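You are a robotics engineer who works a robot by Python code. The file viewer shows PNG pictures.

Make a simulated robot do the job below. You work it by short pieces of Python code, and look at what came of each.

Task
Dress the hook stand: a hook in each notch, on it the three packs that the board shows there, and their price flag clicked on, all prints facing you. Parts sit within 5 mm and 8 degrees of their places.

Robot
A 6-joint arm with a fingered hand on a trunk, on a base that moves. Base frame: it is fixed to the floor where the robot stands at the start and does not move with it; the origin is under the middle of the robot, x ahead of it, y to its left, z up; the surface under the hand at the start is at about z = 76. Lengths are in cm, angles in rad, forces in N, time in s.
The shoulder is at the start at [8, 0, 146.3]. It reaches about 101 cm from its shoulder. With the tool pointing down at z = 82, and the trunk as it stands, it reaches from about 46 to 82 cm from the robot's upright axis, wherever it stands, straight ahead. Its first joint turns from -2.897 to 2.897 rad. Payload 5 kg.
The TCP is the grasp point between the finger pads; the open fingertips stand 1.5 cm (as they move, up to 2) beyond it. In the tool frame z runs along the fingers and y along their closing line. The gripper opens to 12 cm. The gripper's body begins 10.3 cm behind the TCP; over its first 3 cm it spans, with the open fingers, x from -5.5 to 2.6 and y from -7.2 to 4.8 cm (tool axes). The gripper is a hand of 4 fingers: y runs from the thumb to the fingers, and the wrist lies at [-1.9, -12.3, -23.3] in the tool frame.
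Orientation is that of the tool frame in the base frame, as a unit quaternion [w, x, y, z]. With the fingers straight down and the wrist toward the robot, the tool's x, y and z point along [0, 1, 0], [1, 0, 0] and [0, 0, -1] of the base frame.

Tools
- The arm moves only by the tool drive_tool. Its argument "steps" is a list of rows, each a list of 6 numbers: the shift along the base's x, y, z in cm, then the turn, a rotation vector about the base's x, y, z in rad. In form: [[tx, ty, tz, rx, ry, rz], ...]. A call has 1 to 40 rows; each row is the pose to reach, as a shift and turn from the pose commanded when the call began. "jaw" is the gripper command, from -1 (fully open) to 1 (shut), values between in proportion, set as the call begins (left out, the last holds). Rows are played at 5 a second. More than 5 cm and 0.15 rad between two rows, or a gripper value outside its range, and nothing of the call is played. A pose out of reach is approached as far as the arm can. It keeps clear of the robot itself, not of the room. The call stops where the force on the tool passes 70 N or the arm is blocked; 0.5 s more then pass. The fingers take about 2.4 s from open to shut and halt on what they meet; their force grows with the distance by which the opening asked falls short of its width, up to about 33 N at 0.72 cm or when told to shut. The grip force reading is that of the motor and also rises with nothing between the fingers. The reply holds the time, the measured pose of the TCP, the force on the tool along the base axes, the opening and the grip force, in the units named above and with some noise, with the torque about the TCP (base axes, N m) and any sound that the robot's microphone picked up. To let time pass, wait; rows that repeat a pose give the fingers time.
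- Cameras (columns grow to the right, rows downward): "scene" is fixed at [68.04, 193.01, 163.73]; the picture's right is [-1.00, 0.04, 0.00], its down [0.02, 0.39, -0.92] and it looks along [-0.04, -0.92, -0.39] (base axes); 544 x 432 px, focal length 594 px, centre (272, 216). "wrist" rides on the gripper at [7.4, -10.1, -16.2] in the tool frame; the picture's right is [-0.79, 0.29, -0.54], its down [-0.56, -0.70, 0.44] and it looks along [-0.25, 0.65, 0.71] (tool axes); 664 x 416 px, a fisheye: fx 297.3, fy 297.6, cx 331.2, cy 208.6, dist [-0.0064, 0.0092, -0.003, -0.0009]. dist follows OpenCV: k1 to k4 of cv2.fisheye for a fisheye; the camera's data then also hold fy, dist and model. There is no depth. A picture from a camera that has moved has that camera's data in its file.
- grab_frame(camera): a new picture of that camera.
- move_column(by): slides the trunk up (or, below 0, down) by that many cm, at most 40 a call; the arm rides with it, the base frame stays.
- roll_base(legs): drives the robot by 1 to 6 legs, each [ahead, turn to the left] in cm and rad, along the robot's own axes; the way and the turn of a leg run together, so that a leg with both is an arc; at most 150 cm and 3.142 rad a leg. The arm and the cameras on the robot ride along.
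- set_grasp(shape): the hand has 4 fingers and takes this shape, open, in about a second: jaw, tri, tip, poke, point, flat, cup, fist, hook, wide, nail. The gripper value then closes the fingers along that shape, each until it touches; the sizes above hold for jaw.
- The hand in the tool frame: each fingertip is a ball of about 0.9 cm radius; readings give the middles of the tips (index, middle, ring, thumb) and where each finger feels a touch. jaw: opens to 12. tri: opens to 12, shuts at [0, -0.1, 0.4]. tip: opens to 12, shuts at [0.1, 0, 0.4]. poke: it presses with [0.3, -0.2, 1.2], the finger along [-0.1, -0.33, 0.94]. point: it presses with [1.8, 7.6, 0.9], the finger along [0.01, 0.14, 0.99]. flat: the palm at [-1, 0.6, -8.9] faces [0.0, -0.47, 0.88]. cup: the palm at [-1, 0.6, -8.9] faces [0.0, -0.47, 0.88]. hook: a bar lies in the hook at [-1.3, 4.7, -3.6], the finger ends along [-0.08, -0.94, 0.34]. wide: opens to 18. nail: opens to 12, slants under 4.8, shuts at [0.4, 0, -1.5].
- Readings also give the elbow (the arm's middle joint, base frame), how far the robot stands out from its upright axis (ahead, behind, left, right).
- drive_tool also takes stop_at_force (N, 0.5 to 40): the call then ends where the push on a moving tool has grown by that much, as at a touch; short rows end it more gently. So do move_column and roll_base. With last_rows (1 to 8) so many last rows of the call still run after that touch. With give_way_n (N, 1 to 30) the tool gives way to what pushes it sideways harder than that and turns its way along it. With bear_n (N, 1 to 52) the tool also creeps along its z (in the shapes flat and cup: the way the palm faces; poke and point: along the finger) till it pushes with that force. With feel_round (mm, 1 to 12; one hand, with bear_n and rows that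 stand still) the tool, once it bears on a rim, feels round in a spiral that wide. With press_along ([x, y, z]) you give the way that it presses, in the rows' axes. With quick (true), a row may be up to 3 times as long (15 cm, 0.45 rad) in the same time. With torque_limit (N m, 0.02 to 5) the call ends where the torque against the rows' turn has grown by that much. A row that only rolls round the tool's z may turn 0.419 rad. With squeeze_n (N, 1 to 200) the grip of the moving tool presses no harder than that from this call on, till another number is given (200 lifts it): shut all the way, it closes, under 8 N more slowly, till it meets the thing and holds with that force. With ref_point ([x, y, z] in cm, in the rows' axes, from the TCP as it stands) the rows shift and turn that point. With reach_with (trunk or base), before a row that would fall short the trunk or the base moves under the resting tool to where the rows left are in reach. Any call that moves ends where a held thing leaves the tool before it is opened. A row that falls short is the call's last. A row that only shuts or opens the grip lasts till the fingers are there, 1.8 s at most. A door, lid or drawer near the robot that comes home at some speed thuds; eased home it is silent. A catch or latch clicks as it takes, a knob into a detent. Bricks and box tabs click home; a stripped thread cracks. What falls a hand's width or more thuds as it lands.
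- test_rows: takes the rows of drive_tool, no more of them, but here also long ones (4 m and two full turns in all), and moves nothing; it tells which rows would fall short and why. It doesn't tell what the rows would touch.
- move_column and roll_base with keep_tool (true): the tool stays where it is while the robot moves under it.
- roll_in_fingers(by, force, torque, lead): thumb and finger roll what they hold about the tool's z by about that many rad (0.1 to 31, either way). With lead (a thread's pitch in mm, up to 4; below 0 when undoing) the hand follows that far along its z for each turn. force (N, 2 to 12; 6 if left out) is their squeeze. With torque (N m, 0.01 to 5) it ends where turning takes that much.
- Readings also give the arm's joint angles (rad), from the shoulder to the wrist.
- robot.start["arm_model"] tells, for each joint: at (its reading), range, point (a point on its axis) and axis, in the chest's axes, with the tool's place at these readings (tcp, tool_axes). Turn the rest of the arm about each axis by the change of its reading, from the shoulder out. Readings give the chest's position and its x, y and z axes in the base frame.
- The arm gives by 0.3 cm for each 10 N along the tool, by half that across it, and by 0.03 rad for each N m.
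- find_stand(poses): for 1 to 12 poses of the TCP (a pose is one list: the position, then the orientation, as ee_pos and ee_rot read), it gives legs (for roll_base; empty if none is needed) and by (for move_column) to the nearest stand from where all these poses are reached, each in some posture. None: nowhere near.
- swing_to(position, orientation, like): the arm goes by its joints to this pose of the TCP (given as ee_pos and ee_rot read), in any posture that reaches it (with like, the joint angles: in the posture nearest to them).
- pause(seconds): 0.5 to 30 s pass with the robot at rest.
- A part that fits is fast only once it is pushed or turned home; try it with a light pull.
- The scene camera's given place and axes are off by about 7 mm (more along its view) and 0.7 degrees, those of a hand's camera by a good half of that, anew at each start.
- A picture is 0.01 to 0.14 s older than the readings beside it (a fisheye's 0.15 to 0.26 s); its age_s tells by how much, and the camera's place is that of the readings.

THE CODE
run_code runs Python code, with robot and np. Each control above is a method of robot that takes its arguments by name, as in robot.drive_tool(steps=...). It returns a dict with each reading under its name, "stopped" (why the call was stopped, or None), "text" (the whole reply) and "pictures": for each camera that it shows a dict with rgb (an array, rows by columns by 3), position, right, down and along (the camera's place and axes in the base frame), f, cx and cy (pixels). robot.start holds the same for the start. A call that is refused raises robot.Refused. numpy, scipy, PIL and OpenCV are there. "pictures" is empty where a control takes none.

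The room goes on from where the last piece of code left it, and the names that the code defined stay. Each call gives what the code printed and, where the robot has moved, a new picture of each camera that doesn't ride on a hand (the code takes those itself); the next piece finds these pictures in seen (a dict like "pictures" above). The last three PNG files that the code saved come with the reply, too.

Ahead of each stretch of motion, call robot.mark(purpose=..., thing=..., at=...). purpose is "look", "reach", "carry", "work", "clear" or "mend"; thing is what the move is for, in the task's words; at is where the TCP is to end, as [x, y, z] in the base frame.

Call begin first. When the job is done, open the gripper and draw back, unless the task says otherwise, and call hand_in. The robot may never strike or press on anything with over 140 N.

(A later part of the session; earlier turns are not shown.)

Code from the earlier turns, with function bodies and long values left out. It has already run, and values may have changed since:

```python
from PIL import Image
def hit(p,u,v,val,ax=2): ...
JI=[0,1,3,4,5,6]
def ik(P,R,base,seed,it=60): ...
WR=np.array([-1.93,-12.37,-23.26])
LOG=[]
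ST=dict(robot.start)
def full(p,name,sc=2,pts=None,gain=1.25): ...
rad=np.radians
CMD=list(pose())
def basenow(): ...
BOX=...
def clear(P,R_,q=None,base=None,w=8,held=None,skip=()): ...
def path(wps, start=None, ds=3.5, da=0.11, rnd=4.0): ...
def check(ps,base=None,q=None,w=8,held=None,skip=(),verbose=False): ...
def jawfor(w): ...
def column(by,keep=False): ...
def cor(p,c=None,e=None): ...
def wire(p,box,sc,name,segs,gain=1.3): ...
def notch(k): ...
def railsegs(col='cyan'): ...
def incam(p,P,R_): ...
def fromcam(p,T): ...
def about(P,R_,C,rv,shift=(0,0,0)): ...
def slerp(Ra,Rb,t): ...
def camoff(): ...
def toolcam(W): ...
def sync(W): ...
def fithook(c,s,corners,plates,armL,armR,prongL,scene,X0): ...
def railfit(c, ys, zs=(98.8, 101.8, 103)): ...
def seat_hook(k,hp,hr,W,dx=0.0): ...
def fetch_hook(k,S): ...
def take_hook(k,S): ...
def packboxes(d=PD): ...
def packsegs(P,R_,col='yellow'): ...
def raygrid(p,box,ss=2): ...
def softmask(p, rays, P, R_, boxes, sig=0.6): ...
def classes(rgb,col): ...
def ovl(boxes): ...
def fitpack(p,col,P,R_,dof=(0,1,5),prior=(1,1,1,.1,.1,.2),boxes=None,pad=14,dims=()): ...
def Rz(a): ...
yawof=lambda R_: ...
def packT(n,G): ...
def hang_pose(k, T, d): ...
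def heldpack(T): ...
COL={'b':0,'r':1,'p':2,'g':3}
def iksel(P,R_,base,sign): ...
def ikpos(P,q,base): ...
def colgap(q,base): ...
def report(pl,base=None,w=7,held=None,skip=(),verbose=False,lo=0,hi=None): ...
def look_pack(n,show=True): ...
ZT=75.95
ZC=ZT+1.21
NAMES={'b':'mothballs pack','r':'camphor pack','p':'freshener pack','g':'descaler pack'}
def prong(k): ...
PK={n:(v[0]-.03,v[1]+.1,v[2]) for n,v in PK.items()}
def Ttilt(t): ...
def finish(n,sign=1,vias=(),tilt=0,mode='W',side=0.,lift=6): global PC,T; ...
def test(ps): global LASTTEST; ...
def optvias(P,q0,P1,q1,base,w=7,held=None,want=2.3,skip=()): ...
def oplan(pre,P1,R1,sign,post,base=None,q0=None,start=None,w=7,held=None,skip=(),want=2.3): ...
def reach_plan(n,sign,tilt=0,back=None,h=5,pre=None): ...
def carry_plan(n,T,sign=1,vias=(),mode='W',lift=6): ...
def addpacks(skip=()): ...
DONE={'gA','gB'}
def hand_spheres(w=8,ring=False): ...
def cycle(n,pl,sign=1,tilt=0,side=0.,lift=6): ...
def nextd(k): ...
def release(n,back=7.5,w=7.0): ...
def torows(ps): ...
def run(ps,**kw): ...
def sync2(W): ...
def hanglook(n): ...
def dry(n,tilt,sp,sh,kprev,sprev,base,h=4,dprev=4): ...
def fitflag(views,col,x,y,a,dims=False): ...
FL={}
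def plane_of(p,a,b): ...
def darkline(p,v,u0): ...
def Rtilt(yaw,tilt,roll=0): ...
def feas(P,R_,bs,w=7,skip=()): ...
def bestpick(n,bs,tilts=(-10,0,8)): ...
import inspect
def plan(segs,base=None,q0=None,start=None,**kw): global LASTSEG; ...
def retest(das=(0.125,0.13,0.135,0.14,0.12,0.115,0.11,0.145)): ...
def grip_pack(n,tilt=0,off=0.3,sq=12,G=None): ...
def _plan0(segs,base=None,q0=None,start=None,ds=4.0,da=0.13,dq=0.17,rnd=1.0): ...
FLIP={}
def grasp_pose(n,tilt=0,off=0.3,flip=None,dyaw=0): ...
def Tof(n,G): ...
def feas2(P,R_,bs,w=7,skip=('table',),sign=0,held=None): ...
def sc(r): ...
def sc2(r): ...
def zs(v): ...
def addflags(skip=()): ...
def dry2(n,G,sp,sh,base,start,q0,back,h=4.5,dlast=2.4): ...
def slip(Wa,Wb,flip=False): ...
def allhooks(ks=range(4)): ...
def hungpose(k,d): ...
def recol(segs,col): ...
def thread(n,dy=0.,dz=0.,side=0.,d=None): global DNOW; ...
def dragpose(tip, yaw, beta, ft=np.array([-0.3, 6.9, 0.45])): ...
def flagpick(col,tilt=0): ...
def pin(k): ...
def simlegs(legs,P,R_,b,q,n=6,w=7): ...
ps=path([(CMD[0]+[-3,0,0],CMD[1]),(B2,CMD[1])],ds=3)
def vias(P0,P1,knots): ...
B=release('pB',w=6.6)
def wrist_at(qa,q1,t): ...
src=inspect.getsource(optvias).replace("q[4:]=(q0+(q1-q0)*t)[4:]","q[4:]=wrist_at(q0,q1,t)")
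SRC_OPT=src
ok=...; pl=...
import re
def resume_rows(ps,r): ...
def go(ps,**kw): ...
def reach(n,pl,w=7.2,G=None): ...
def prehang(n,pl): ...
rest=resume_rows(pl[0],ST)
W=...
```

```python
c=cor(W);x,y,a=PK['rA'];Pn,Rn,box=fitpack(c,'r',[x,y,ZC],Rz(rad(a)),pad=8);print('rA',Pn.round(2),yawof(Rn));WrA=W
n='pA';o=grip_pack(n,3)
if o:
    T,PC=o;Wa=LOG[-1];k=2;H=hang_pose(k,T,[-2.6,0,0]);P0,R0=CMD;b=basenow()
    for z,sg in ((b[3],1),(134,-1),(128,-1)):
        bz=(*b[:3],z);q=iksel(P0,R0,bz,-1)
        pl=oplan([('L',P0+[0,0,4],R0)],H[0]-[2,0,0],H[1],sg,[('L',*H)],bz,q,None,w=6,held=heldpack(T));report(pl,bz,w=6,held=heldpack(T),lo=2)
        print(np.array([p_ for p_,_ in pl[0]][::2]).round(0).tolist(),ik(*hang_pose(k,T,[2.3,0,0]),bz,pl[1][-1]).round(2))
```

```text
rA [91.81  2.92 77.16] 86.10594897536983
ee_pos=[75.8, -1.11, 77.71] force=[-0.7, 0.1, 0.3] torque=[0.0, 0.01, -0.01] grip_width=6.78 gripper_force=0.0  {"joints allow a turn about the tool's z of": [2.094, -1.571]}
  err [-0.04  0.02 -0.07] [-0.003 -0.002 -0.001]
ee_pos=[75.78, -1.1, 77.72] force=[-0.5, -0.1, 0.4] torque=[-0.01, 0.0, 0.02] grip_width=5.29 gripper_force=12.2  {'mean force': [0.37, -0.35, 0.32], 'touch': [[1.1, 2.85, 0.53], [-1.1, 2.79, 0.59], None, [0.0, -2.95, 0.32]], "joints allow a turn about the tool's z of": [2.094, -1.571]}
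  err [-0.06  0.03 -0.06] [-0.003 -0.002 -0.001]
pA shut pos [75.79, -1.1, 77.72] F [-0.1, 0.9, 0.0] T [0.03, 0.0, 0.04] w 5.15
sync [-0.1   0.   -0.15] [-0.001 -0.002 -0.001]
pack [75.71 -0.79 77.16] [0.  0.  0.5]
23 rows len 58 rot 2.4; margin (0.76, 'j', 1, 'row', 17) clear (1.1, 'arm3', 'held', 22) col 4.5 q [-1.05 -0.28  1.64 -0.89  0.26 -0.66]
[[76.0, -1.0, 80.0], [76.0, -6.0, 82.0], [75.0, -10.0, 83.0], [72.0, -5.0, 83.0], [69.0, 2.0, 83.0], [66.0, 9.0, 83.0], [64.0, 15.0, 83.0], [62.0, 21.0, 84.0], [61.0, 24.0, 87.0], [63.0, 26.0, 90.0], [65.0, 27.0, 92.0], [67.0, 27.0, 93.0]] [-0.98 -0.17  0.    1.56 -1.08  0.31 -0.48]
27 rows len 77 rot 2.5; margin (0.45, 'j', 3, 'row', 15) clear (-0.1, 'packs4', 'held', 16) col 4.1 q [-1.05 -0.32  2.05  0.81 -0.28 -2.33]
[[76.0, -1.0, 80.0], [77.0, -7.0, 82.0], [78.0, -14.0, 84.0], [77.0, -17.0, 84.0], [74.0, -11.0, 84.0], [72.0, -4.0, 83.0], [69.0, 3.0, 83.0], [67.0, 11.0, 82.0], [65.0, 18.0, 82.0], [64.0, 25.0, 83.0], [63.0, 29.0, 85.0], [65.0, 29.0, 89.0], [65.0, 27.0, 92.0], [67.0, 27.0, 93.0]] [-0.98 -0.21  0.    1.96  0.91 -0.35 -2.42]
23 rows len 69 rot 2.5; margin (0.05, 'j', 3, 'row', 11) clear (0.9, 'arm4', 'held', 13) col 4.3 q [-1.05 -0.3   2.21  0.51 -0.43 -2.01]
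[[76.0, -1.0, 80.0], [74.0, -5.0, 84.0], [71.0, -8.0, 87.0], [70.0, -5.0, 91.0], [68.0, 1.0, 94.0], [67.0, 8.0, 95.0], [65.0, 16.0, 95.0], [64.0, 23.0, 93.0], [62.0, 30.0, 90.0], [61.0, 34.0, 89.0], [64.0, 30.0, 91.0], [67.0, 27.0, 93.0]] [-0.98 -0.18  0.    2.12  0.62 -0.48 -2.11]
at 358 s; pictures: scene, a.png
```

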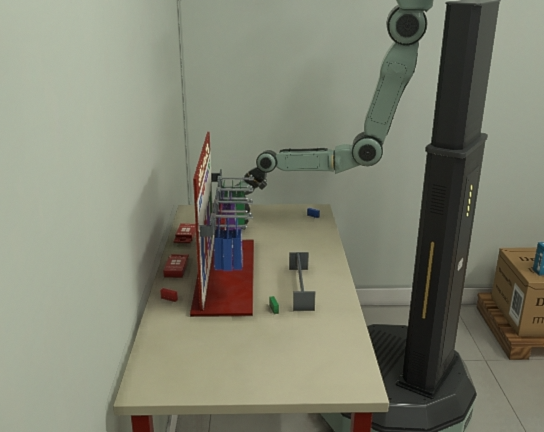

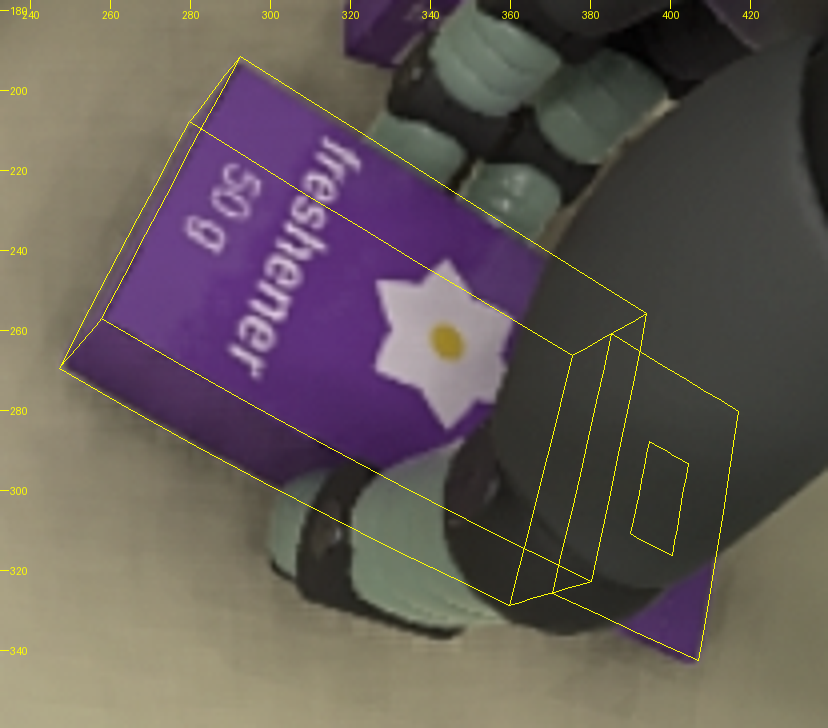

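```python
Pl=P0+[0,0,3.5];Pe=H[0]-[2.2,0,0]
def show(pl,w=6,held=None,b=None):
    b=b or basenow()
    for i,((p_,r_),q) in enumerate(zip(*pl)): print(i,p_.round(1),q[JI].round(2),'%.1f'%colgap(q,b),clear(p_,r_,q,b,w,held)[0])
V=vias(Pl,Pe,[(.15,(70,5,82.8)),(.35,(64.5,15,84.5)),(.6,(62.5,23.5,87.3)),(.8,(63,26.5,90))])
pl=plan([('L',Pl,R0),('V',Pe,H[1],1,V),('L',*H)]);show(pl,6,heldpack(T));ok=report(pl,w=6,held=heldpack(T),lo=2);test(pl[0])
```

```text
0 [75.7 -1.1 79.6] [-0.43  0.13  1.44  0.14 -0.92 -0.15] 18.1 (1.9, 'table', 'held')
1 [74.3  0.3 81.2] [-0.47  0.05  1.56  0.09 -0.92 -0.15] 15.4 (3.2, 'table', 'held')
2 [72.3  2.4 82. ] [-0.54 -0.03  1.66  0.02 -0.87 -0.16] 12.1 (3.6, 'table', 'held')
3 [70.4  4.7 82.6] [-0.62 -0.11  1.73 -0.06 -0.8  -0.17] 9.4 (3.7, 'plate', 'held')
4 [68.7  7.1 83.1] [-0.7  -0.18  1.78 -0.13 -0.74 -0.18] 7.4 (2.1, 'packs4', 'fing')
5 [67.1  9.6 83.5] [-0.78 -0.23  1.82 -0.19 -0.68 -0.18] 6.1 (-0.5, 'packs4', 'fing')
6 [65.8 12.1 84. ] [-0.87 -0.27  1.84 -0.26 -0.62 -0.19] 5.3 (0.4, 'packs4', 'fing')
7 [64.8 14.4 84.4] [-0.94 -0.3   1.85 -0.33 -0.56 -0.2 ] 5.0 (1.4, 'packs4', 'fing')
8 [64.1 16.6 84.9] [-1.01 -0.32  1.85 -0.4  -0.5  -0.21] 5.0 (1.8, 'packs4', 'held')
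9 [63.5 18.7 85.5] [-1.07 -0.34  1.84 -0.47 -0.43 -0.22] 5.2 (1.7, 'packs4', 'held')
10 [63.  20.6 86.1] [-1.12 -0.35  1.83 -0.54 -0.36 -0.24] 5.5 (2.3, 'packs4', 'held')
11 [62.7 22.3 86.8] [-1.16 -0.36  1.82 -0.61 -0.29 -0.26] 5.8 (2.9, 'packs4', 'held')
12 [62.6 23.8 87.6] [-1.17 -0.36  1.8  -0.66 -0.22 -0.31] 6.0 (4.2, 'rack', 'held')
13 [62.7 25.1 88.5] [-1.18 -0.36  1.79 -0.69 -0.13 -0.39] 6.0 (4.3, 'rack', 'held')
14 [62.9 26.  89.4] [-1.17 -0.36  1.77 -0.7  -0.05 -0.49] 6.0 (4.0, 'prong3', 'held')
15 [63.3 26.8 90.6] [-1.16 -0.35  1.74 -0.7   0.05 -0.61] 5.9 (4.0, 'arm3', 'held')
16 [63.8 27.1 91.5] [-1.14 -0.34  1.72 -0.71  0.13 -0.7 ] 5.8 (3.4, 'arm3', 'held')
17 [64.6 27.3 92.3] [-1.11 -0.33  1.69 -0.75  0.2  -0.74] 5.8 (2.8, 'arm3', 'held')
18 [65.8 27.4 92.8] [-1.07 -0.3   1.66 -0.82  0.25 -0.73] 6.0 (1.9, 'arm3', 'held')
19 [66.9 27.4 92.8] [-1.05 -0.28  1.64 -0.89  0.26 -0.66] 6.3 (1.1, 'arm3', 'held')
20 rows len 39 rot 2.2; margin (0.72, 'j', 3, 'row', 8) clear (-0.5, 'packs4', 'fing', 5) col 5.0 q [-1.05 -0.28  1.64 -0.89  0.26 -0.66]
test: ok
at 358 s; pictures: scene
```

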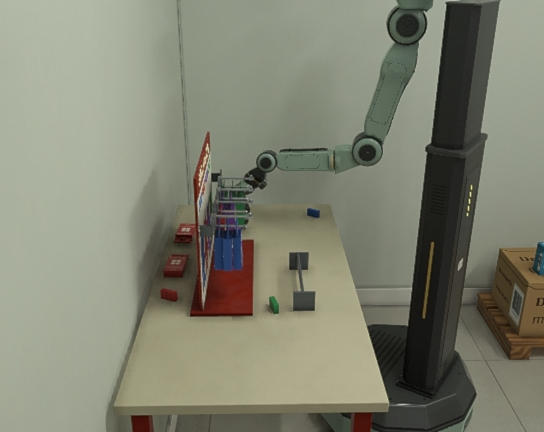

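```python
src=SRC_OPT.replace("def optvias(P,q0,P1,q1,base,w=7,held=None,want=2.3,skip=()):","def optvias2(P,q0,P1,q1,base,V0,w=7,held=None,want=2.3,skip=(),cg=4.9):").replace("return P+(P1-P)*ts[:,None]+","return np.array(V0)+").replace("4.9-colgap","cg-colgap");exec(src)
def kplan(pre,P1,R1,sign,post,knots,w=7,held=None,want=2.3,skip=(),cg=4.9,base=None,q0=None,start=None):
    base=base or basenow();P,R_=start or CMD;q=ik(P,R_,base,np.array(ST['joint angles'] if q0 is None else q0,float))
    for s in pre:
        for t in np.linspace(0,1,6)[1:]: q=ik(P+(s[1]-P)*t,slerp(R_,s[2],t),base,q)
        P,R_=s[1],s[2]
    V=optvias2(P,q,np.array(P1,float),iksel(P1,R1,base,sign),base,vias(P,P1,knots),w,held,want,skip,cg)
    return plan(pre+[('V',P1,R1,sign,V)]+post,base,q0,start)
pl=kplan([('L',Pl,R0)],Pe,H[1],1,[('L',*H)],[(.1,(68,3,82.3)),(.22,(63,12,83.3)),(.45,(61,22,85.5)),(.75,(62.3,26.5,89.3))],6,heldpack(T),cg=4.7)
show(pl,6,heldpack(T));ok=report(pl,w=6,held=heldpack(T),lo=2);test(pl[0])
```

```text
0 [75.7 -1.1 79.5] [-0.43  0.13  1.44  0.14 -0.92 -0.15] 18.1 (1.8, 'table', 'held')
1 [73.4 -0.1 80.8] [-0.46  0.04  1.57  0.1  -0.93 -0.15] 14.9 (2.9, 'table', 'held')
2 [70.3  1.6 81.3] [-0.51 -0.07  1.68  0.04 -0.89 -0.15] 11.0 (3.1, 'table', 'held')
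3 [67.6  4.1 81.5] [-0.59 -0.16  1.76 -0.02 -0.83 -0.16] 7.8 (3.0, 'table', 'held')
4 [65.5  6.9 81.7] [-0.68 -0.22  1.81 -0.08 -0.78 -0.17] 5.9 (2.9, 'table', 'held')
5 [64.2  9.8 81.9] [-0.78 -0.27  1.84 -0.14 -0.73 -0.18] 5.0 (1.8, 'packs4', 'fing')
6 [63.3 12.5 82.2] [-0.86 -0.29  1.85 -0.2  -0.68 -0.19] 4.7 (2.3, 'packs4', 'fing')
7 [62.7 14.9 82.5] [-0.95 -0.31  1.85 -0.26 -0.62 -0.19] 4.8 (2.9, 'table', 'held')
8 [62.2 17.2 82.9] [-1.02 -0.33  1.84 -0.32 -0.56 -0.2 ] 5.0 (3.0, 'packs4', 'held')
9 [61.9 19.2 83.5] [-1.08 -0.34  1.83 -0.39 -0.5  -0.21] 5.4 (2.9, 'packs4', 'held')
10 [61.7 21.  84.1] [-1.13 -0.35  1.82 -0.46 -0.44 -0.22] 5.7 (3.1, 'packs4', 'held')
11 [61.7 22.5 84.9] [-1.17 -0.35  1.81 -0.54 -0.37 -0.24] 6.0 (3.0, 'rack', 'held')
12 [61.8 23.7 85.8] [-1.19 -0.36  1.8  -0.6  -0.29 -0.26] 6.2 (2.7, 'rack', 'held')
13 [62.  24.8 86.8] [-1.2  -0.36  1.79 -0.66 -0.22 -0.31] 6.3 (2.9, 'rack', 'held')
14 [62.3 25.7 87.9] [-1.2  -0.36  1.77 -0.68 -0.13 -0.39] 6.2 (3.4, 'rack', 'held')
15 [62.6 26.3 89. ] [-1.18 -0.36  1.76 -0.7  -0.05 -0.48] 6.1 (4.4, 'rack', 'held')
16 [63.2 26.9 90.2] [-1.16 -0.35  1.74 -0.7   0.05 -0.61] 5.9 (4.2, 'prong3', 'held')
17 [63.8 27.1 91.3] [-1.14 -0.34  1.71 -0.71  0.13 -0.7 ] 5.8 (3.6, 'arm3', 'held')
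18 [64.6 27.3 92.2] [-1.11 -0.33  1.69 -0.75  0.2  -0.74] 5.8 (2.9, 'arm3', 'held')
19 [65.8 27.4 92.8] [-1.07 -0.3   1.66 -0.82  0.25 -0.73] 6.0 (1.9, 'arm3', 'held')
20 [66.9 27.4 92.8] [-1.05 -0.28  1.64 -0.89  0.26 -0.66] 6.3 (1.1, 'arm3', 'held')
21 rows len 42 rot 2.2; margin (0.72, 'j', 3, 'row', 7) clear (1.1, 'arm3', 'held', 20) col 4.7 q [-1.05 -0.28  1.64 -0.89  0.26 -0.66]
test: ok
at 358 s; pictures: scene
```

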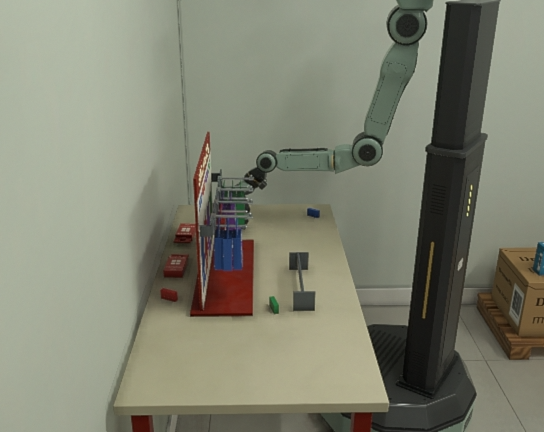

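```python
Wb=prehang(n,pl);s_=slip(Wa,Wb,True);c=cor(Wb)
segs=packsegs(*fromcam(c,PC))+recol(packsegs(*hungpose(2,4.85)),'cyan')+recol(packsegs(*hungpose(3,2.2)),'lime')
wire(c,(165,180,425,416),5,'a.png',segs,gain=1.5)
```

```text
ee_pos=[67.13, 27.35, 93.11] force=[-0.2, -0.5, -1.7] torque=[0.0, 0.03, 0.0] grip_width=5.1 gripper_force=11.9  {'touch': [[1.12, 2.71, 0.49], [-1.02, 2.69, 0.52], None, [-0.03, -3.02, 0.4]], "joints allow a turn about the tool's z of": [5.236, 0.0]}
  err [ 0.2  -0.08  0.31] [-0.004  0.002 -0.001]
[-1.054, -0.278, 0.0, 1.653, -0.925, 0.255, -0.635]
pA pre pos [67.17, 27.34, 93.06] F [0.3, 0.6, -0.6] T [0.01, 0.02, -0.03] w 5.1
sync2 [ 0.19 -0.08  0.14]
hole - tip [-2.33 -0.08  0.1 ]
print shift 0 1 corr 0.91
at 363 s; pictures: scene, a.png
```

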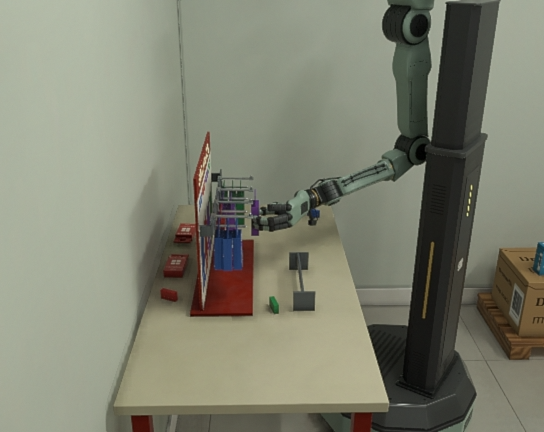

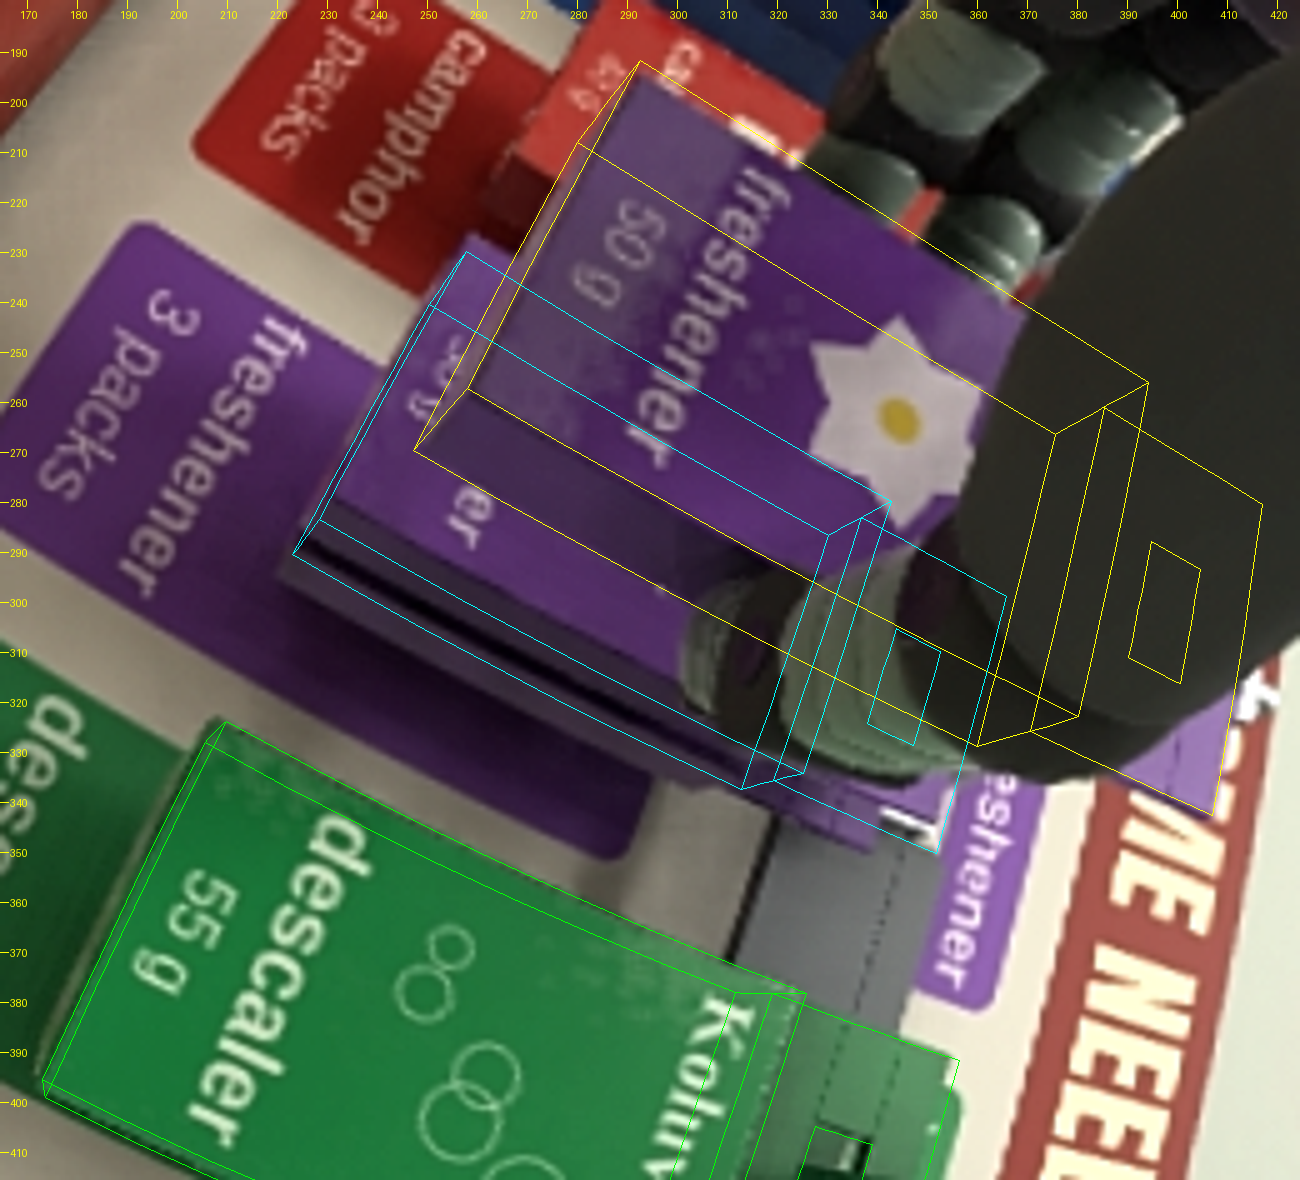

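```python
r=thread('pA',d=2.3)
```

```text
6 rows; margin (0.89, 'j', 1, 'row', 0) clear (0.6, 'packs3', 'tip', 4) maxstep 0.04 q [-0.98 -0.17  0.    1.54 -1.06  0.32 -0.5 ]
ee_pos=[71.69, 27.45, 92.67] force=[0.2, -0.1, -0.6] torque=[-0.03, -0.01, 0.0] grip_width=5.1 gripper_force=12.3  {'touch': [[1.09, 2.68, 0.41], [-1.07, 2.65, 0.51], None, [0.04, -2.96, 0.32]], "joints allow a turn about the tool's z of": [5.236, 0.0]}
  err [-0.14  0.06  0.17] [ 0.    -0.001  0.006]
pA on pos [71.69, 27.45, 92.7] F [0.0, -0.3, -0.4] T [-0.01, 0.0, 0.01] w 5.1
[-0.04, 0.13, -0.62]
hole - tip [ 2.3   0.01 -0.36]
at 366 s; pictures: scene, a.png
```

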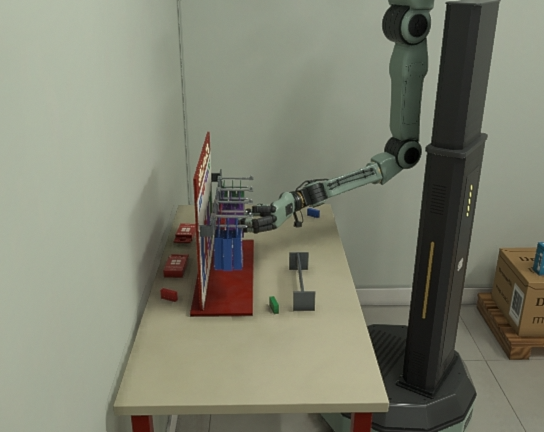

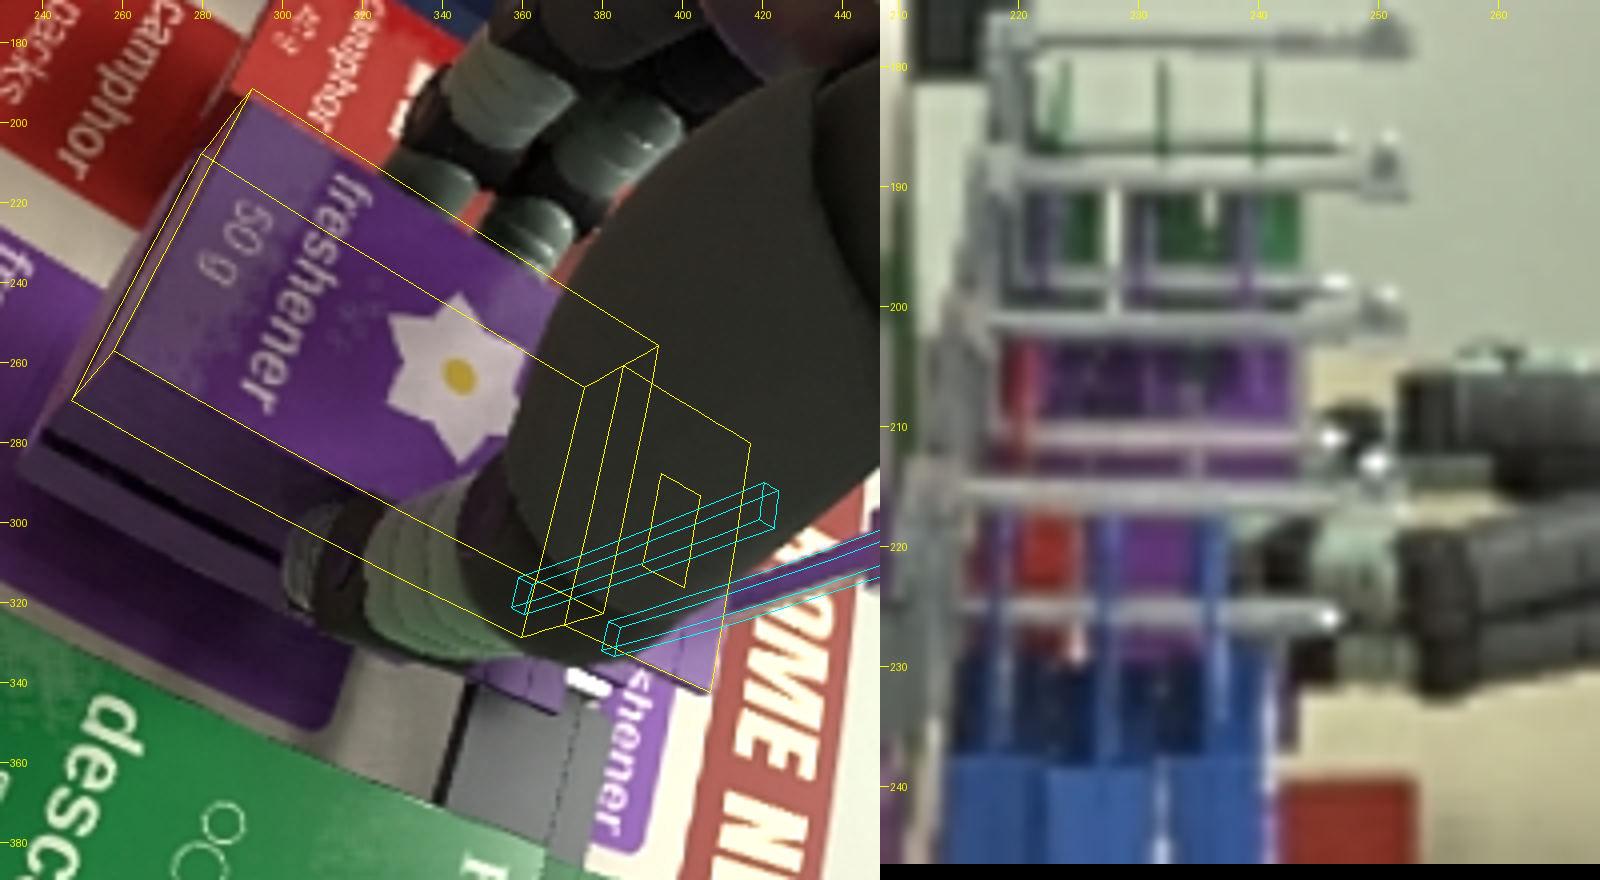

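```python
DONE.add('pA');B=release('pA',w=6.6,back=6.3)
PK['rA']=(91.9,2.92,86.1);FL['p']=(83.85,-0.8,-167);addflags();addpacks(['rA']);BOX['wall']=([99.3,-100,0],[120,200,250])
def graspx(n,dyaw,tilt,roll,off,lat=0.,dz=0.):
    x,y,a=PK[n];t=np.array([np.cos(rad(a)),np.sin(rad(a)),0]);R_=Rtilt(a+dyaw+(180 if FLIP.get(n) else 0),tilt,roll)
    return np.array([x,y,ZC+.14+dz])+off*t+R_@[0,.22+lat,-.48],R_
b=basenow();out=[]
for dyaw in (0,6,10,14):
 for tilt in (0,4,8):
  for roll in (-8,-4,0):
   for off in (-2,-1,0):
    G=graspx('rA',dyaw,tilt,roll,off,-.2,.1);c1=min(clear(G[0]+[0,0,h],G[1],w=6.9,skip=['table'])[0] for h in (0,2,4,6))
    Tn=Tof('rA',G);c2=min(clear(*hang_pose(1,Tn,[d,0,0]),w=6,skip=['packs2','packs3','tabs2'])[0] for d in (-2,1,4.75));c3=clear(*hang_pose(1,Tn,[4.75,0.15,0]),w=6,skip=[k for k in BOX if k!='packs3'])[0]
    out.append((min(c1[0],c2[0]),dyaw,tilt,roll,off,c1,c2,c3))
for o in sorted(out,reverse=True)[:25]:print(o)
G=graspx('rA',0,0,-8,0);print(G[0]+G[1]@WR)
```

```text
ee_pos=[71.68, 27.45, 92.72] force=[0.8, -0.1, 0.1] torque=[0.01, -0.01, 0.0] grip_width=6.66 gripper_force=0.0  {'mean force': [-0.21, 0.21, -0.16], "joints allow a turn about the tool's z of": [5.236, 0.0]}
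  err [-0.15  0.06  0.22] [ 0.    -0.001  0.006]
None
(0.6, 6, 0, -4, -2, (0.6, 'rail', 'cam'), (0.6, 'rack', 'wrist'), (1.3, 'packs3', 'fing'))
(0.5, 14, 0, -4, 0, (0.5, 'rail', 'cam'), (0.8, 'rack', 'wrist'), (1.2, 'packs3', 'fing'))
(0.5, 10, 0, -4, -1, (0.5, 'rail', 'cam'), (0.7, 'rack', 'wrist'), (1.3, 'packs3', 'fing'))
(0.5, 6, 0, -8, -2, (0.7, 'rail', 'cam'), (0.5, 'rack', 'wrist'), (1.7, 'packs3', 'fing'))
(0.4, 14, 0, -8, 0, (0.9, 'rail', 'cam'), (0.4, 'rack', 'wrist'), (1.6, 'packs3', 'fing'))
(0.4, 10, 0, 0, -1, (0.4, 'board', 'cam'), (1.0, 'rack', 'wrist'), (0.9, 'packs3', 'fing'))
(0.4, 10, 0, -8, -1, (0.7, 'rail', 'cam'), (0.4, 'rack', 'wrist'), (1.6, 'packs3', 'fing'))
(0.4, 0, 4, -4, -2, (0.6, 'board', 'cam'), (0.4, 'rack', 'wrist'), (1.4, 'packs3', 'fing'))
(0.4, 0, 4, -8, -2, (0.5, 'rail', 'cam'), (0.4, 'rack', 'wrist'), (1.8, 'packs3', 'fing'))
(0.3, 10, 4, 0, 0, (0.3, 'wall', 'fing'), (0.3, 'rack', 'wrist'), (0.8, 'packs3', 'fing'))
(0.2, 14, 0, 0, 0, (0.2, 'rail', 'cam'), (1.2, 'rack', 'wrist'), (0.9, 'packs3', 'fing'))
(0.2, 14, 0, 0, -1, (0.4, 'wall', 'fing'), (0.2, 'rack', 'wrist'), (0.9, 'packs3', 'fing'))
(0.2, 6, 4, 0, -1, (0.3, 'board', 'cam'), (0.2, 'rack', 'wrist'), (0.9, 'packs3', 'fing'))
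(0.2, 6, 0, 0, -2, (0.2, 'board', 'cam'), (0.8, 'rack', 'wrist'), (0.9, 'packs3', 'fing'))
(0.1, 10, 4, -4, 0, (0.7, 'wall', 'fing'), (0.1, 'rack', 'wrist'), (1.2, 'packs3', 'fing'))
(-0.0, 10, 0, 0, -2, (0.5, 'wall', 'fing'), (-0.0, 'rack', 'wrist'), (0.9, 'packs3', 'fing'))
(-0.0, 6, 4, -4, -1, (0.8, 'wall', 'fing'), (-0.0, 'rack', 'wrist'), (1.2, 'packs3', 'fing'))
(-0.1, 6, 4, -4, 0, (-0.1, 'rail', 'cam'), (1.0, 'rack', 'wrist'), (1.2, 'packs3', 'fing'))
(-0.1, 6, 4, -8, 0, (-0.1, 'rail', 'cam'), (0.8, 'rack', 'wrist'), (1.6, 'packs3', 'fing'))
(-0.1, 0, 8, -4, 0, (-0.1, 'rail', 'cam'), (0.8, 'rack', 'wrist'), (1.4, 'packs3', 'fing'))
(-0.1, 0, 4, 0, -2, (-0.1, 'board', 'cam'), (0.4, 'rack', 'wrist'), (1.1, 'packs3', 'fing'))
(-0.2, 14, 0, -4, -1, (0.7, 'wall', 'fing'), (-0.2, 'rack', 'wrist'), (1.2, 'packs3', 'fing'))
(-0.2, 10, 4, -8, 0, (1.0, 'rail', 'cam'), (-0.2, 'rack', 'wrist'), (1.5, 'packs3', 'fing'))
(-0.2, 10, 0, -8, 0, (-0.2, 'rail', 'cam'), (1.4, 'packs1', 'thumb'), (1.6, 'packs3', 'fing'))
(-0.2, 6, 4, -8, -1, (0.9, 'rail', 'cam'), (-0.2, 'rack', 'wrist'), (1.6, 'packs3', 'fing'))
[76.469  2.038 99.118]
at 368 s; pictures: scene
```

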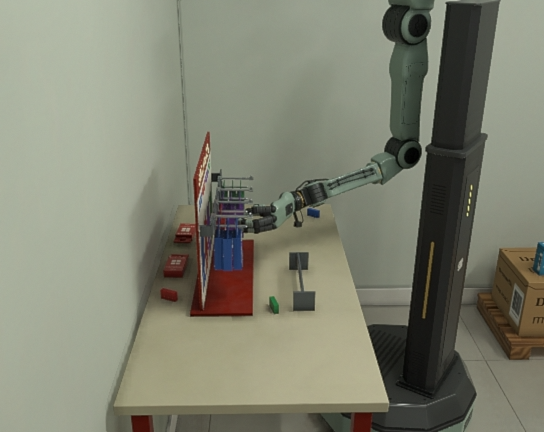

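```python
for dyaw,tilt,roll,off in ((14,0,-8,-1),(14,2,-7,-1),(12,2,-7,-1.2),(16,0,-7,-.8)):
    G=graspx('rA',dyaw,tilt,roll,off,-.2,.2);print(dyaw,tilt,roll,off,G[0].round(2),clear(*G,w=6.9)[:5])
G=graspx('rA',14,2,-7,-1,-.2,.2);GA=G
Gal=graspx('rA',0,2,-7,-1,0,.2);Tn=Tof('rA',Gal);print([clear(*hang_pose(1,Tn,[d,0,0]),w=6)[:3] for d in (-2,1,4.75)])
b=basenow();ZG=136;DZ=b[3]-ZG;bz=(*b[:3],ZG);pre=G[0]+[-.8,-1.2,4]
for sp in (1,-1):
    print(sp,iksel(*G,bz,sp))
pl=oplan([('L',B,CMD[1])],pre+[0,0,DZ],G[1],-1,[]);show(pl,7);report(pl,w=7,lo=2);test(pl[0])
print([clear(pre+[0,0,h],G[1],w=7)[0] for h in (0,3,6,9)])
```

```text
14 0 -8 -1 [91.79  1.91 77.98] [(0.2, 'table', 'tip'), (1.1, 'wall', 'fing'), (1.3, 'fp', 'thumb'), (3.4, 'board', 'cam'), (4.6, 'rail', 'cam')]
14 2 -7 -1 [91.8   1.9  77.98] [(0.3, 'table', 'tip'), (1.0, 'wall', 'fing'), (1.3, 'fp', 'thumb'), (3.4, 'board', 'cam'), (4.5, 'rail', 'cam')]
12 2 -7 -1.2 [91.78  1.7  77.98] [(0.3, 'table', 'tip'), (1.0, 'wall', 'fing'), (1.3, 'fp', 'thumb'), (3.1, 'board', 'cam'), (4.3, 'rail', 'cam')]
16 0 -7 -0.8 [91.81  2.11 77.98] [(0.3, 'table', 'tip'), (1.0, 'wall', 'fing'), (1.3, 'fp', 'thumb'), (3.4, 'board', 'cam'), (4.6, 'rail', 'cam')]
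[[(3.3, 'rack', 'palm'), (3.6, 'packs1', 'tip'), (3.9, 'packs3', 'tip')], [(2.1, 'packs3', 'tip'), (2.2, 'packs1', 'thumb'), (2.7, 'rack', 'wrist')], [(0.5, 'packs2', 'tip'), (1.4, 'packs3', 'fing'), (1.6, 'packs1', 'thumb')]]
1 [-0.475  0.5    0.     1.108 -2.824  0.897  2.726]
-1 [-0.475  0.5    0.     1.108  0.317 -0.897 -0.415]
0 [70.2 27.4 92.5] [-1.   -0.21  1.58 -1.01  0.3  -0.55] 7.6 (0.5, 'packs3', 'tip')
1 [67.6 27.4 92.7] [-1.05 -0.26  1.63 -0.88  0.27 -0.66] 6.5 (2.3, 'packs3', 'tip')
2 [65.7 27.1 93.3] [-1.08 -0.31  1.69 -0.79  0.22 -0.71] 5.8 (3.7, 'packs3', 'tip')
3 [64.6 26.6 93.9] [-1.11 -0.35  1.76 -0.73  0.14 -0.69] 5.5 (4.5, 'packs3', 'tip')
4 [63.8 26.  94. ] [-1.14 -0.37  1.81 -0.72  0.06 -0.61] 5.5 (5.0, 'packs3', 'tip')
5 [62.8 25.1 92.6] [-1.16 -0.39  1.85 -0.71 -0.05 -0.49] 5.6 (5.6, 'packs3', 'tip')
6 [62.2 23.9 90.2] [-1.17 -0.4   1.84 -0.7  -0.13 -0.41] 5.6 (5.7, 'packs3', 'tip')
7 [62.  22.1 87.5] [-1.15 -0.39  1.82 -0.68 -0.2  -0.35] 5.5 (5.5, 'packs3', 'tip')
8 [62.2 19.8 85.1] [-1.11 -0.38  1.79 -0.64 -0.27 -0.32] 5.1 (5.0, 'packs3', 'tip')
9 [62.9 17.2 83.2] [-1.06 -0.36  1.76 -0.58 -0.32 -0.31] 4.8 (4.3, 'packs4', 'tip')
10 [63.9 14.2 81.8] [-0.98 -0.33  1.74 -0.53 -0.37 -0.31] 4.7 (3.7, 'packs4', 'fing')
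11 [65.3 11.1 80.9] [-0.9  -0.3   1.71 -0.47 -0.42 -0.31] 4.9 (2.1, 'packs4', 'fing')
12 [66.9  7.8 80.4] [-0.81 -0.25  1.69 -0.41 -0.47 -0.32] 5.5 (1.6, 'packs4', 'fing')
13 [68.8  4.5 80.5] [-0.72 -0.2   1.66 -0.34 -0.52 -0.32] 6.7 (2.7, 'packs4', 'fing')
14 [71.   1.3 80.9] [-0.64 -0.14  1.64 -0.28 -0.57 -0.33] 8.5 (3.1, 'table', 'tip')
15 [73.4 -1.7 81.7] [-0.57 -0.07  1.61 -0.22 -0.62 -0.34] 10.7 (3.8, 'table', 'tip')
16 [76.  -4.3 82.9] [-0.5   0.    1.57 -0.15 -0.67 -0.34] 13.5 (4.0, 'fp', 'tip')
17 [79.  -6.2 84.5] [-0.45  0.09  1.53 -0.07 -0.73 -0.35] 16.7 (5.3, 'fp', 'tip')
18 [82.1 -6.8 86.4] [-0.42  0.18  1.49  0.01 -0.8  -0.36] 20.1 (7.5, 'fp', 'tip')
19 [85.1 -5.8 88.5] [-0.41  0.27  1.43  0.1  -0.87 -0.37] 23.3 (8.1, 'wall', 'fing')
20 [87.8 -3.6 90.3] [-0.42  0.35  1.37  0.19 -0.94 -0.38] 26.1 (5.4, 'wall', 'fing')
21 [90.  -0.8 91.9] [-0.44  0.44  1.3   0.27 -1.   -0.39] 28.7 (2.9, 'wall', 'fing')
22 [91.   0.7 92.7] [-0.45  0.48  1.26  0.31 -1.03 -0.39] 30.0 (1.8, 'wall', 'fing')
23 rows len 69 rot 2.2; margin (0.72, 'j', 3, 'row', 5) clear (1.6, 'packs4', 'fing', 12) col 4.7 q [-0.45  0.48  1.26  0.31 -1.03 -0.39]
test: ok
[(1.8, 'wall', 'fing'), (1.8, 'wall', 'fing'), (1.8, 'wall', 'fing'), (1.8, 'wall', 'fing')]
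at 368 s; pictures: scene
```

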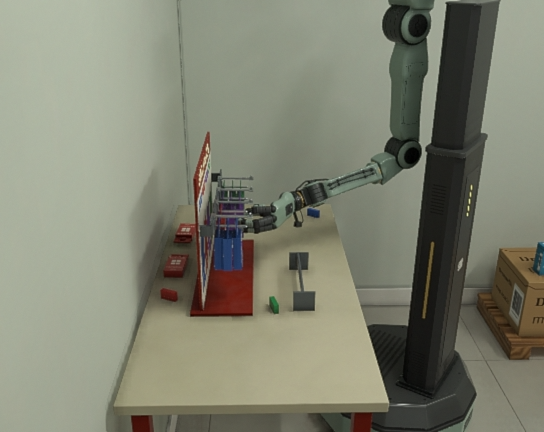

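```python
ZG=139;DZ=b[3]-ZG;bz=(*b[:3],ZG);print(iksel(*G,bz,-1).round(2));pre=G[0]+[-.6,-1.0,3.8]
pl=kplan([('L',B,CMD[1])],pre+[0,0,DZ],G[1],-1,[],[(.3,(62.5,22,89.5)),(.55,(64,10,87)),(.75,(73,0.5,87)),(.9,(84,-1.5,88.3))],7,cg=4.0);show(pl,7);report(pl,w=7,lo=2);test(pl[0])
```

```text
[-0.48  0.51  0.    1.    0.34 -0.81 -0.46]
0 [70.  27.4 92.5] [-1.01 -0.21  1.58 -1.    0.3  -0.56] 7.5 (0.6, 'packs3', 'tip')
1 [67.1 27.4 92.5] [-1.05 -0.27  1.63 -0.87  0.26 -0.68] 6.4 (2.7, 'packs3', 'tip')
2 [65.2 27.  92. ] [-1.09 -0.32  1.68 -0.76  0.2  -0.72] 5.8 (4.2, 'packs3', 'tip')
3 [64.3 26.1 91.2] [-1.11 -0.34  1.72 -0.72  0.13 -0.68] 5.6 (4.7, 'packs3', 'tip')
4 [63.8 24.9 90.1] [-1.12 -0.36  1.74 -0.71  0.05 -0.59] 5.4 (4.8, 'packs3', 'tip')
5 [63.6 23.  88.6] [-1.11 -0.37  1.76 -0.7  -0.04 -0.49] 5.2 (4.4, 'packs3', 'tip')
6 [63.8 21.1 87.1] [-1.09 -0.37  1.76 -0.7  -0.12 -0.4 ] 5.0 (3.8, 'packs3', 'tip')
7 [64.  18.9 85.6] [-1.06 -0.36  1.75 -0.67 -0.18 -0.34] 4.8 (3.4, 'packs4', 'tip')
8 [64.3 16.4 84.2] [-1.02 -0.35  1.75 -0.63 -0.25 -0.31] 4.5 (2.6, 'packs4', 'tip')
9 [64.6 13.7 83.1] [-0.96 -0.34  1.74 -0.58 -0.3  -0.29] 4.2 (2.5, 'packs4', 'fing')
10 [65.  11.1 82.4] [-0.9  -0.33  1.75 -0.51 -0.36 -0.29] 4.0 (2.2, 'packs4', 'fing')
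11 [65.6  8.5 82.1] [-0.83 -0.31  1.75 -0.42 -0.42 -0.3 ] 4.1 (1.8, 'packs4', 'fing')
12 [66.8  5.8 82.1] [-0.75 -0.27  1.75 -0.34 -0.48 -0.32] 4.7 (2.1, 'packs4', 'fing')
13 [69.   3.2 82.4] [-0.67 -0.21  1.73 -0.25 -0.54 -0.33] 6.2 (4.3, 'packs4', 'fing')
14 [71.9  1.  83. ] [-0.59 -0.13  1.69 -0.15 -0.61 -0.35] 8.7 (4.9, 'table', 'tip')
15 [75.3 -0.4 83.9] [-0.54 -0.04  1.64 -0.05 -0.68 -0.36] 12.0 (5.5, 'fp', 'tip')
16 [78.9 -1.2 85. ] [-0.5   0.07  1.57  0.04 -0.74 -0.38] 15.7 (5.7, 'fp', 'tip')
17 [82.6 -1.5 86.2] [-0.47  0.18  1.48  0.13 -0.8  -0.39] 19.7 (6.5, 'packs4', 'cam')
18 [86.2 -1.  87.5] [-0.46  0.29  1.37  0.21 -0.86 -0.41] 23.9 (6.2, 'tabs4', 'cam')
19 [89.6  0.2 88.9] [-0.45  0.42  1.24  0.29 -0.91 -0.42] 28.0 (3.3, 'wall', 'fing')
20 [91.2  0.9 89.5] [-0.46  0.48  1.16  0.32 -0.93 -0.42] 30.1 (1.6, 'wall', 'fing')
21 rows len 58 rot 2.1; margin (0.78, 'j', 1, 'row', 5) clear (1.6, 'wall', 'fing', 20) col 4.0 q [-0.46  0.48  1.16  0.32 -0.93 -0.42]
test: would fall short: row 6 (row 6: the arm can't take that pose from this posture; short by 0.8 cm and 0.052 rad; another posture of the arm reaches the last pose; with reach_with the robot looks for a place from which the rows are in reach)
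fingertips at the last pose, as now bent (base frame): [[95.1, 2.8, 89.6], [95.4, 0.6, 89.6], [90.1, -2.8, 95.9], [86.9, 0.2, 88.6]]
at 368 s; pictures: scene
```

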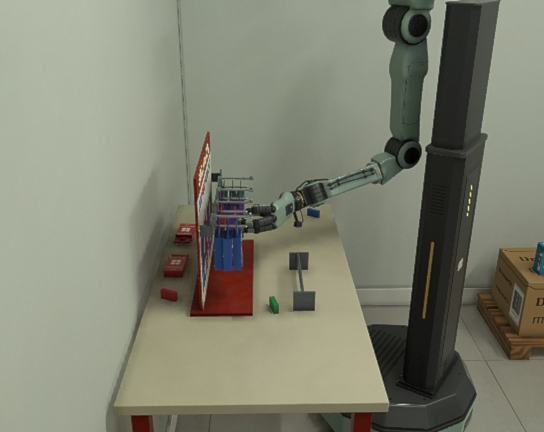

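```python
p2=retest((0.135,0.14,0.125,0.12,0.115,0.11,0.105,0.1));pl=p2 or pl
if report(pl,w=7,lo=2):
    robot.mark(purpose='reach',thing=NAMES['r'],at=G[0].tolist());go(pl[0],jaw=jawfor(7.0));column(-DZ)
    W=look_pack('rA');Image.open('a.png').save('b.png');full(W,'a.png',gain=1.6)
```

```text
0.135 21 [ 0.049 -0.045 -0.119] would fall short: row 6 (row 6: the arm can't take that pose from this posture; short by 0.8 cm and 0.052 rad; another posture of 
0.14 21 [ 0.05  -0.046 -0.122] would fall short: row 6 (row 6: the arm can't take that pose from this posture; short by 1.1 cm and 0.07 rad; another posture of t
0.125 22 [ 0.045 -0.041 -0.11 ] would fall short: row 6, 7, 8, 9, 10, 11, 12 (row 6: the arm can't take that pose from this posture; short by 1.0 cm and 0.07 rad;
0.12 22 [ 0.043 -0.04  -0.108] would fall short: row 6, 7, 8, 9, 10 (row 6: the arm can't take that pose from this posture; short by 1.0 cm and 0.052 rad; anothe
0.115 24 [ 0.041 -0.038 -0.102] would fall short: row 7 (row 7: the arm can't take that pose from this posture; short by 1.0 cm and 0.07 rad; another posture of t
0.11 24 [ 0.039 -0.037 -0.1  ] would fall short: row 7 (row 7: the arm can't take that pose from this posture; short by 0.8 cm and 0.052 rad; another posture of 
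0.105 25 [ 0.037 -0.035 -0.094] would fall short: row 7 (row 7: the arm can't take that pose from this posture; short by 0.9 cm and 0.052 rad; another posture of 
0.1 25 [ 0.035 -0.033 -0.092] would fall short: row 7 (row 7: the arm can't take that pose from this posture; short by 0.7 cm and 0.052 rad; another posture of 
21 rows len 58 rot 2.1; margin (0.78, 'j', 1, 'row', 5) clear (1.6, 'wall', 'fing', 20) col 4.0 q [-0.46  0.48  1.16  0.32 -0.93 -0.42]
ee_pos=[91.01, 1.04, 89.78] force=[0.2, -0.5, 0.1] torque=[-0.01, -0.01, 0.01] grip_width=6.97 gripper_force=0.1  {"joints allow a turn about the tool's z of": [1.745, -0.873]}
  err [-0.19  0.14  0.27] [ 0.    -0.    -0.005]
ee_pos=[90.96, 1.18, 82.17] force=[0.5, 0.5, 0.1] torque=[-0.01, 0.01, 0.02] grip_width=6.97 gripper_force=0.1  
  chest [14.53, 9.15, 139.07]
rA above pos [91.03, 1.21, 82.17] F [-0.5, 0.0, 0.1] T [-0.01, 0.0, -0.03] w 6.97
sync [-0.19  0.32  0.27] [-0.    -0.004 -0.002]
rA [91.9   2.92 86.1 ] -> [91.83  3.   85.73]
at 375 s; pictures: scene, b.png, a.png
```

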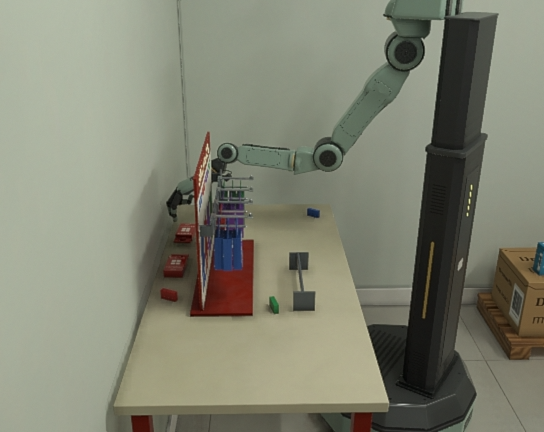

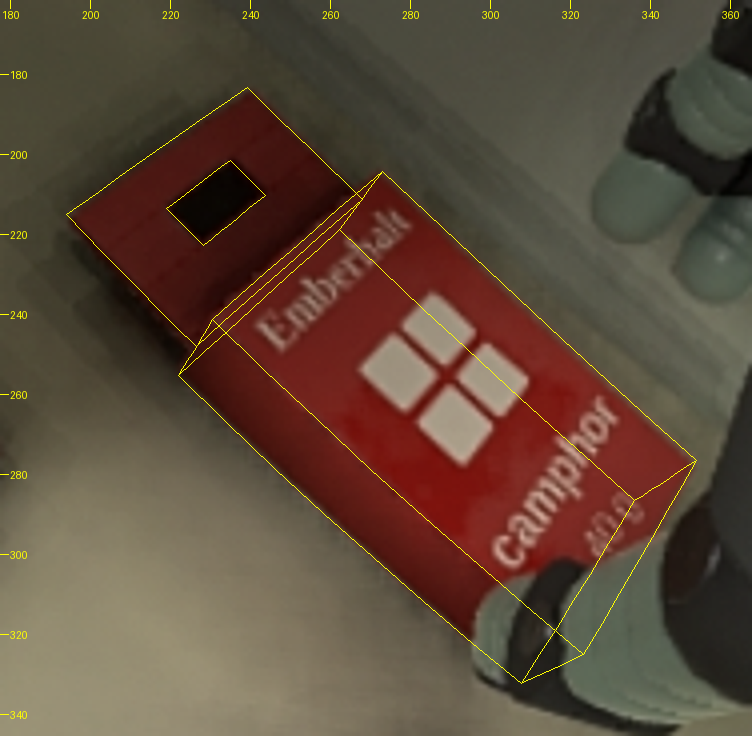

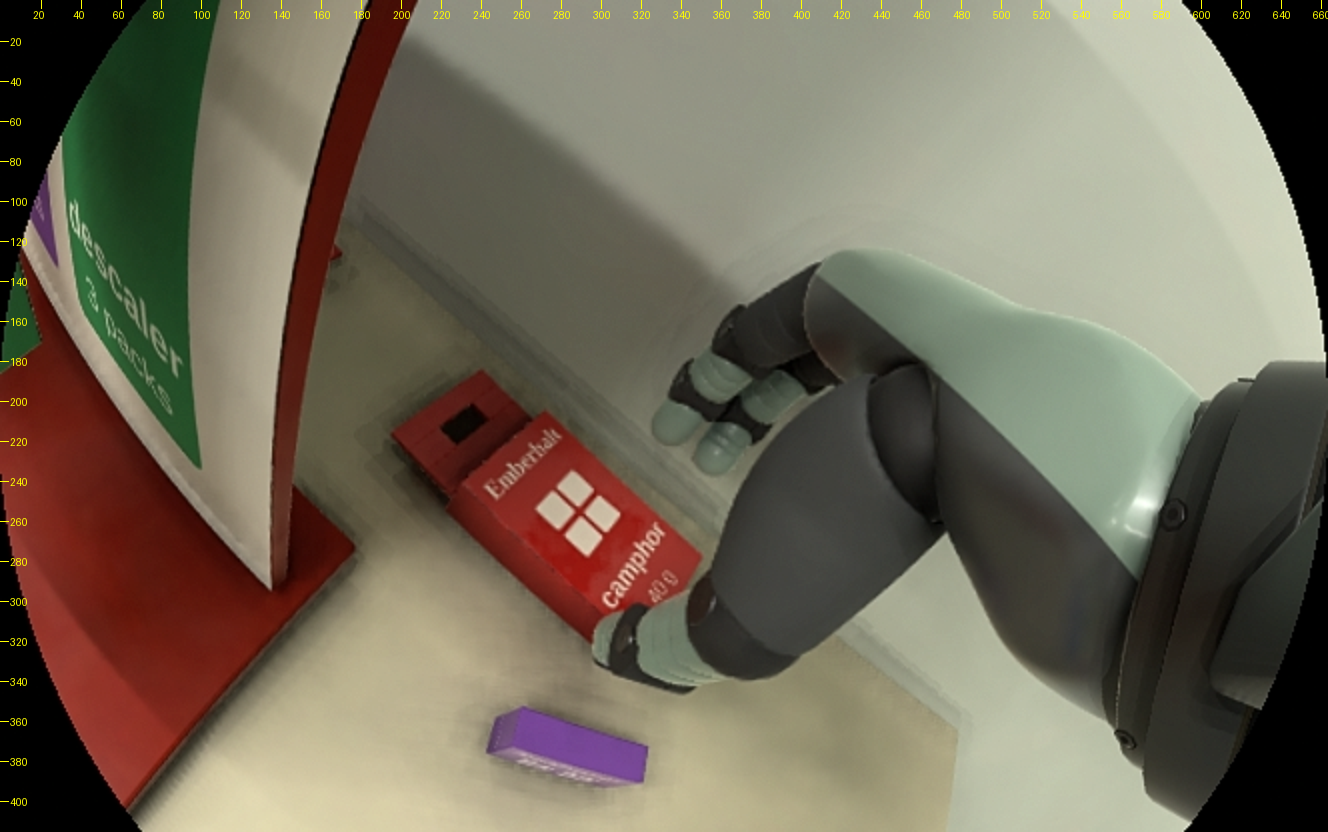

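```python
WA2=W
P_,R_,d_,data=fitflag([W],'p',*FL['p'],dims=True);P_,R_,d_,data=fitflag([W],'p',*FL['p']);FL['p']=(P_[0],P_[1],yawof(R_))
c=cor(W);print('board foot',hit(c,(136,294),76.9) if True else 0, hit(c,(145,289),76.9),'plate corner',hit(c,(177,274),76.9))
G=graspx('rA',12,2,-7,-1,-.05,.2);x,y,a=PK['rA'];tips=np.array(ST['fingertips'])[[0,1,3]]
ps=path([(G[0]+[-.1,0,2.2],G[1]),G],ds=1.5,rnd=1)
for p_,r_ in ps: print(p_.round(2),(((p_+tips@r_.T)-[x,y,ZT])@Rz(rad(a))).round(2).tolist())
check(ps,w=7,skip=['table']);print(clear(*G,w=7)[:4])
```

```text
p [83.72 -0.79 77.44] -163.7 [0.72 2.4  1.49]
p [83.85 -0.86 77.29] -166.0 [0.6  2.37 1.34]
Traceback (most recent call last):
  File "code134", line 3, in <module>
    c=cor(W);print('board foot',hit(c,(136,294),76.9) if True else 0, hit(c,(145,289),76.9),'plate corner',hit(c,(177,274),76.9))
                                ~~~^^^^^^^^^^^^^^^^^^
TypeError: hit() missing 1 required positional argument: 'val'
at 375 s; pictures: none, as the robot has not moved
```

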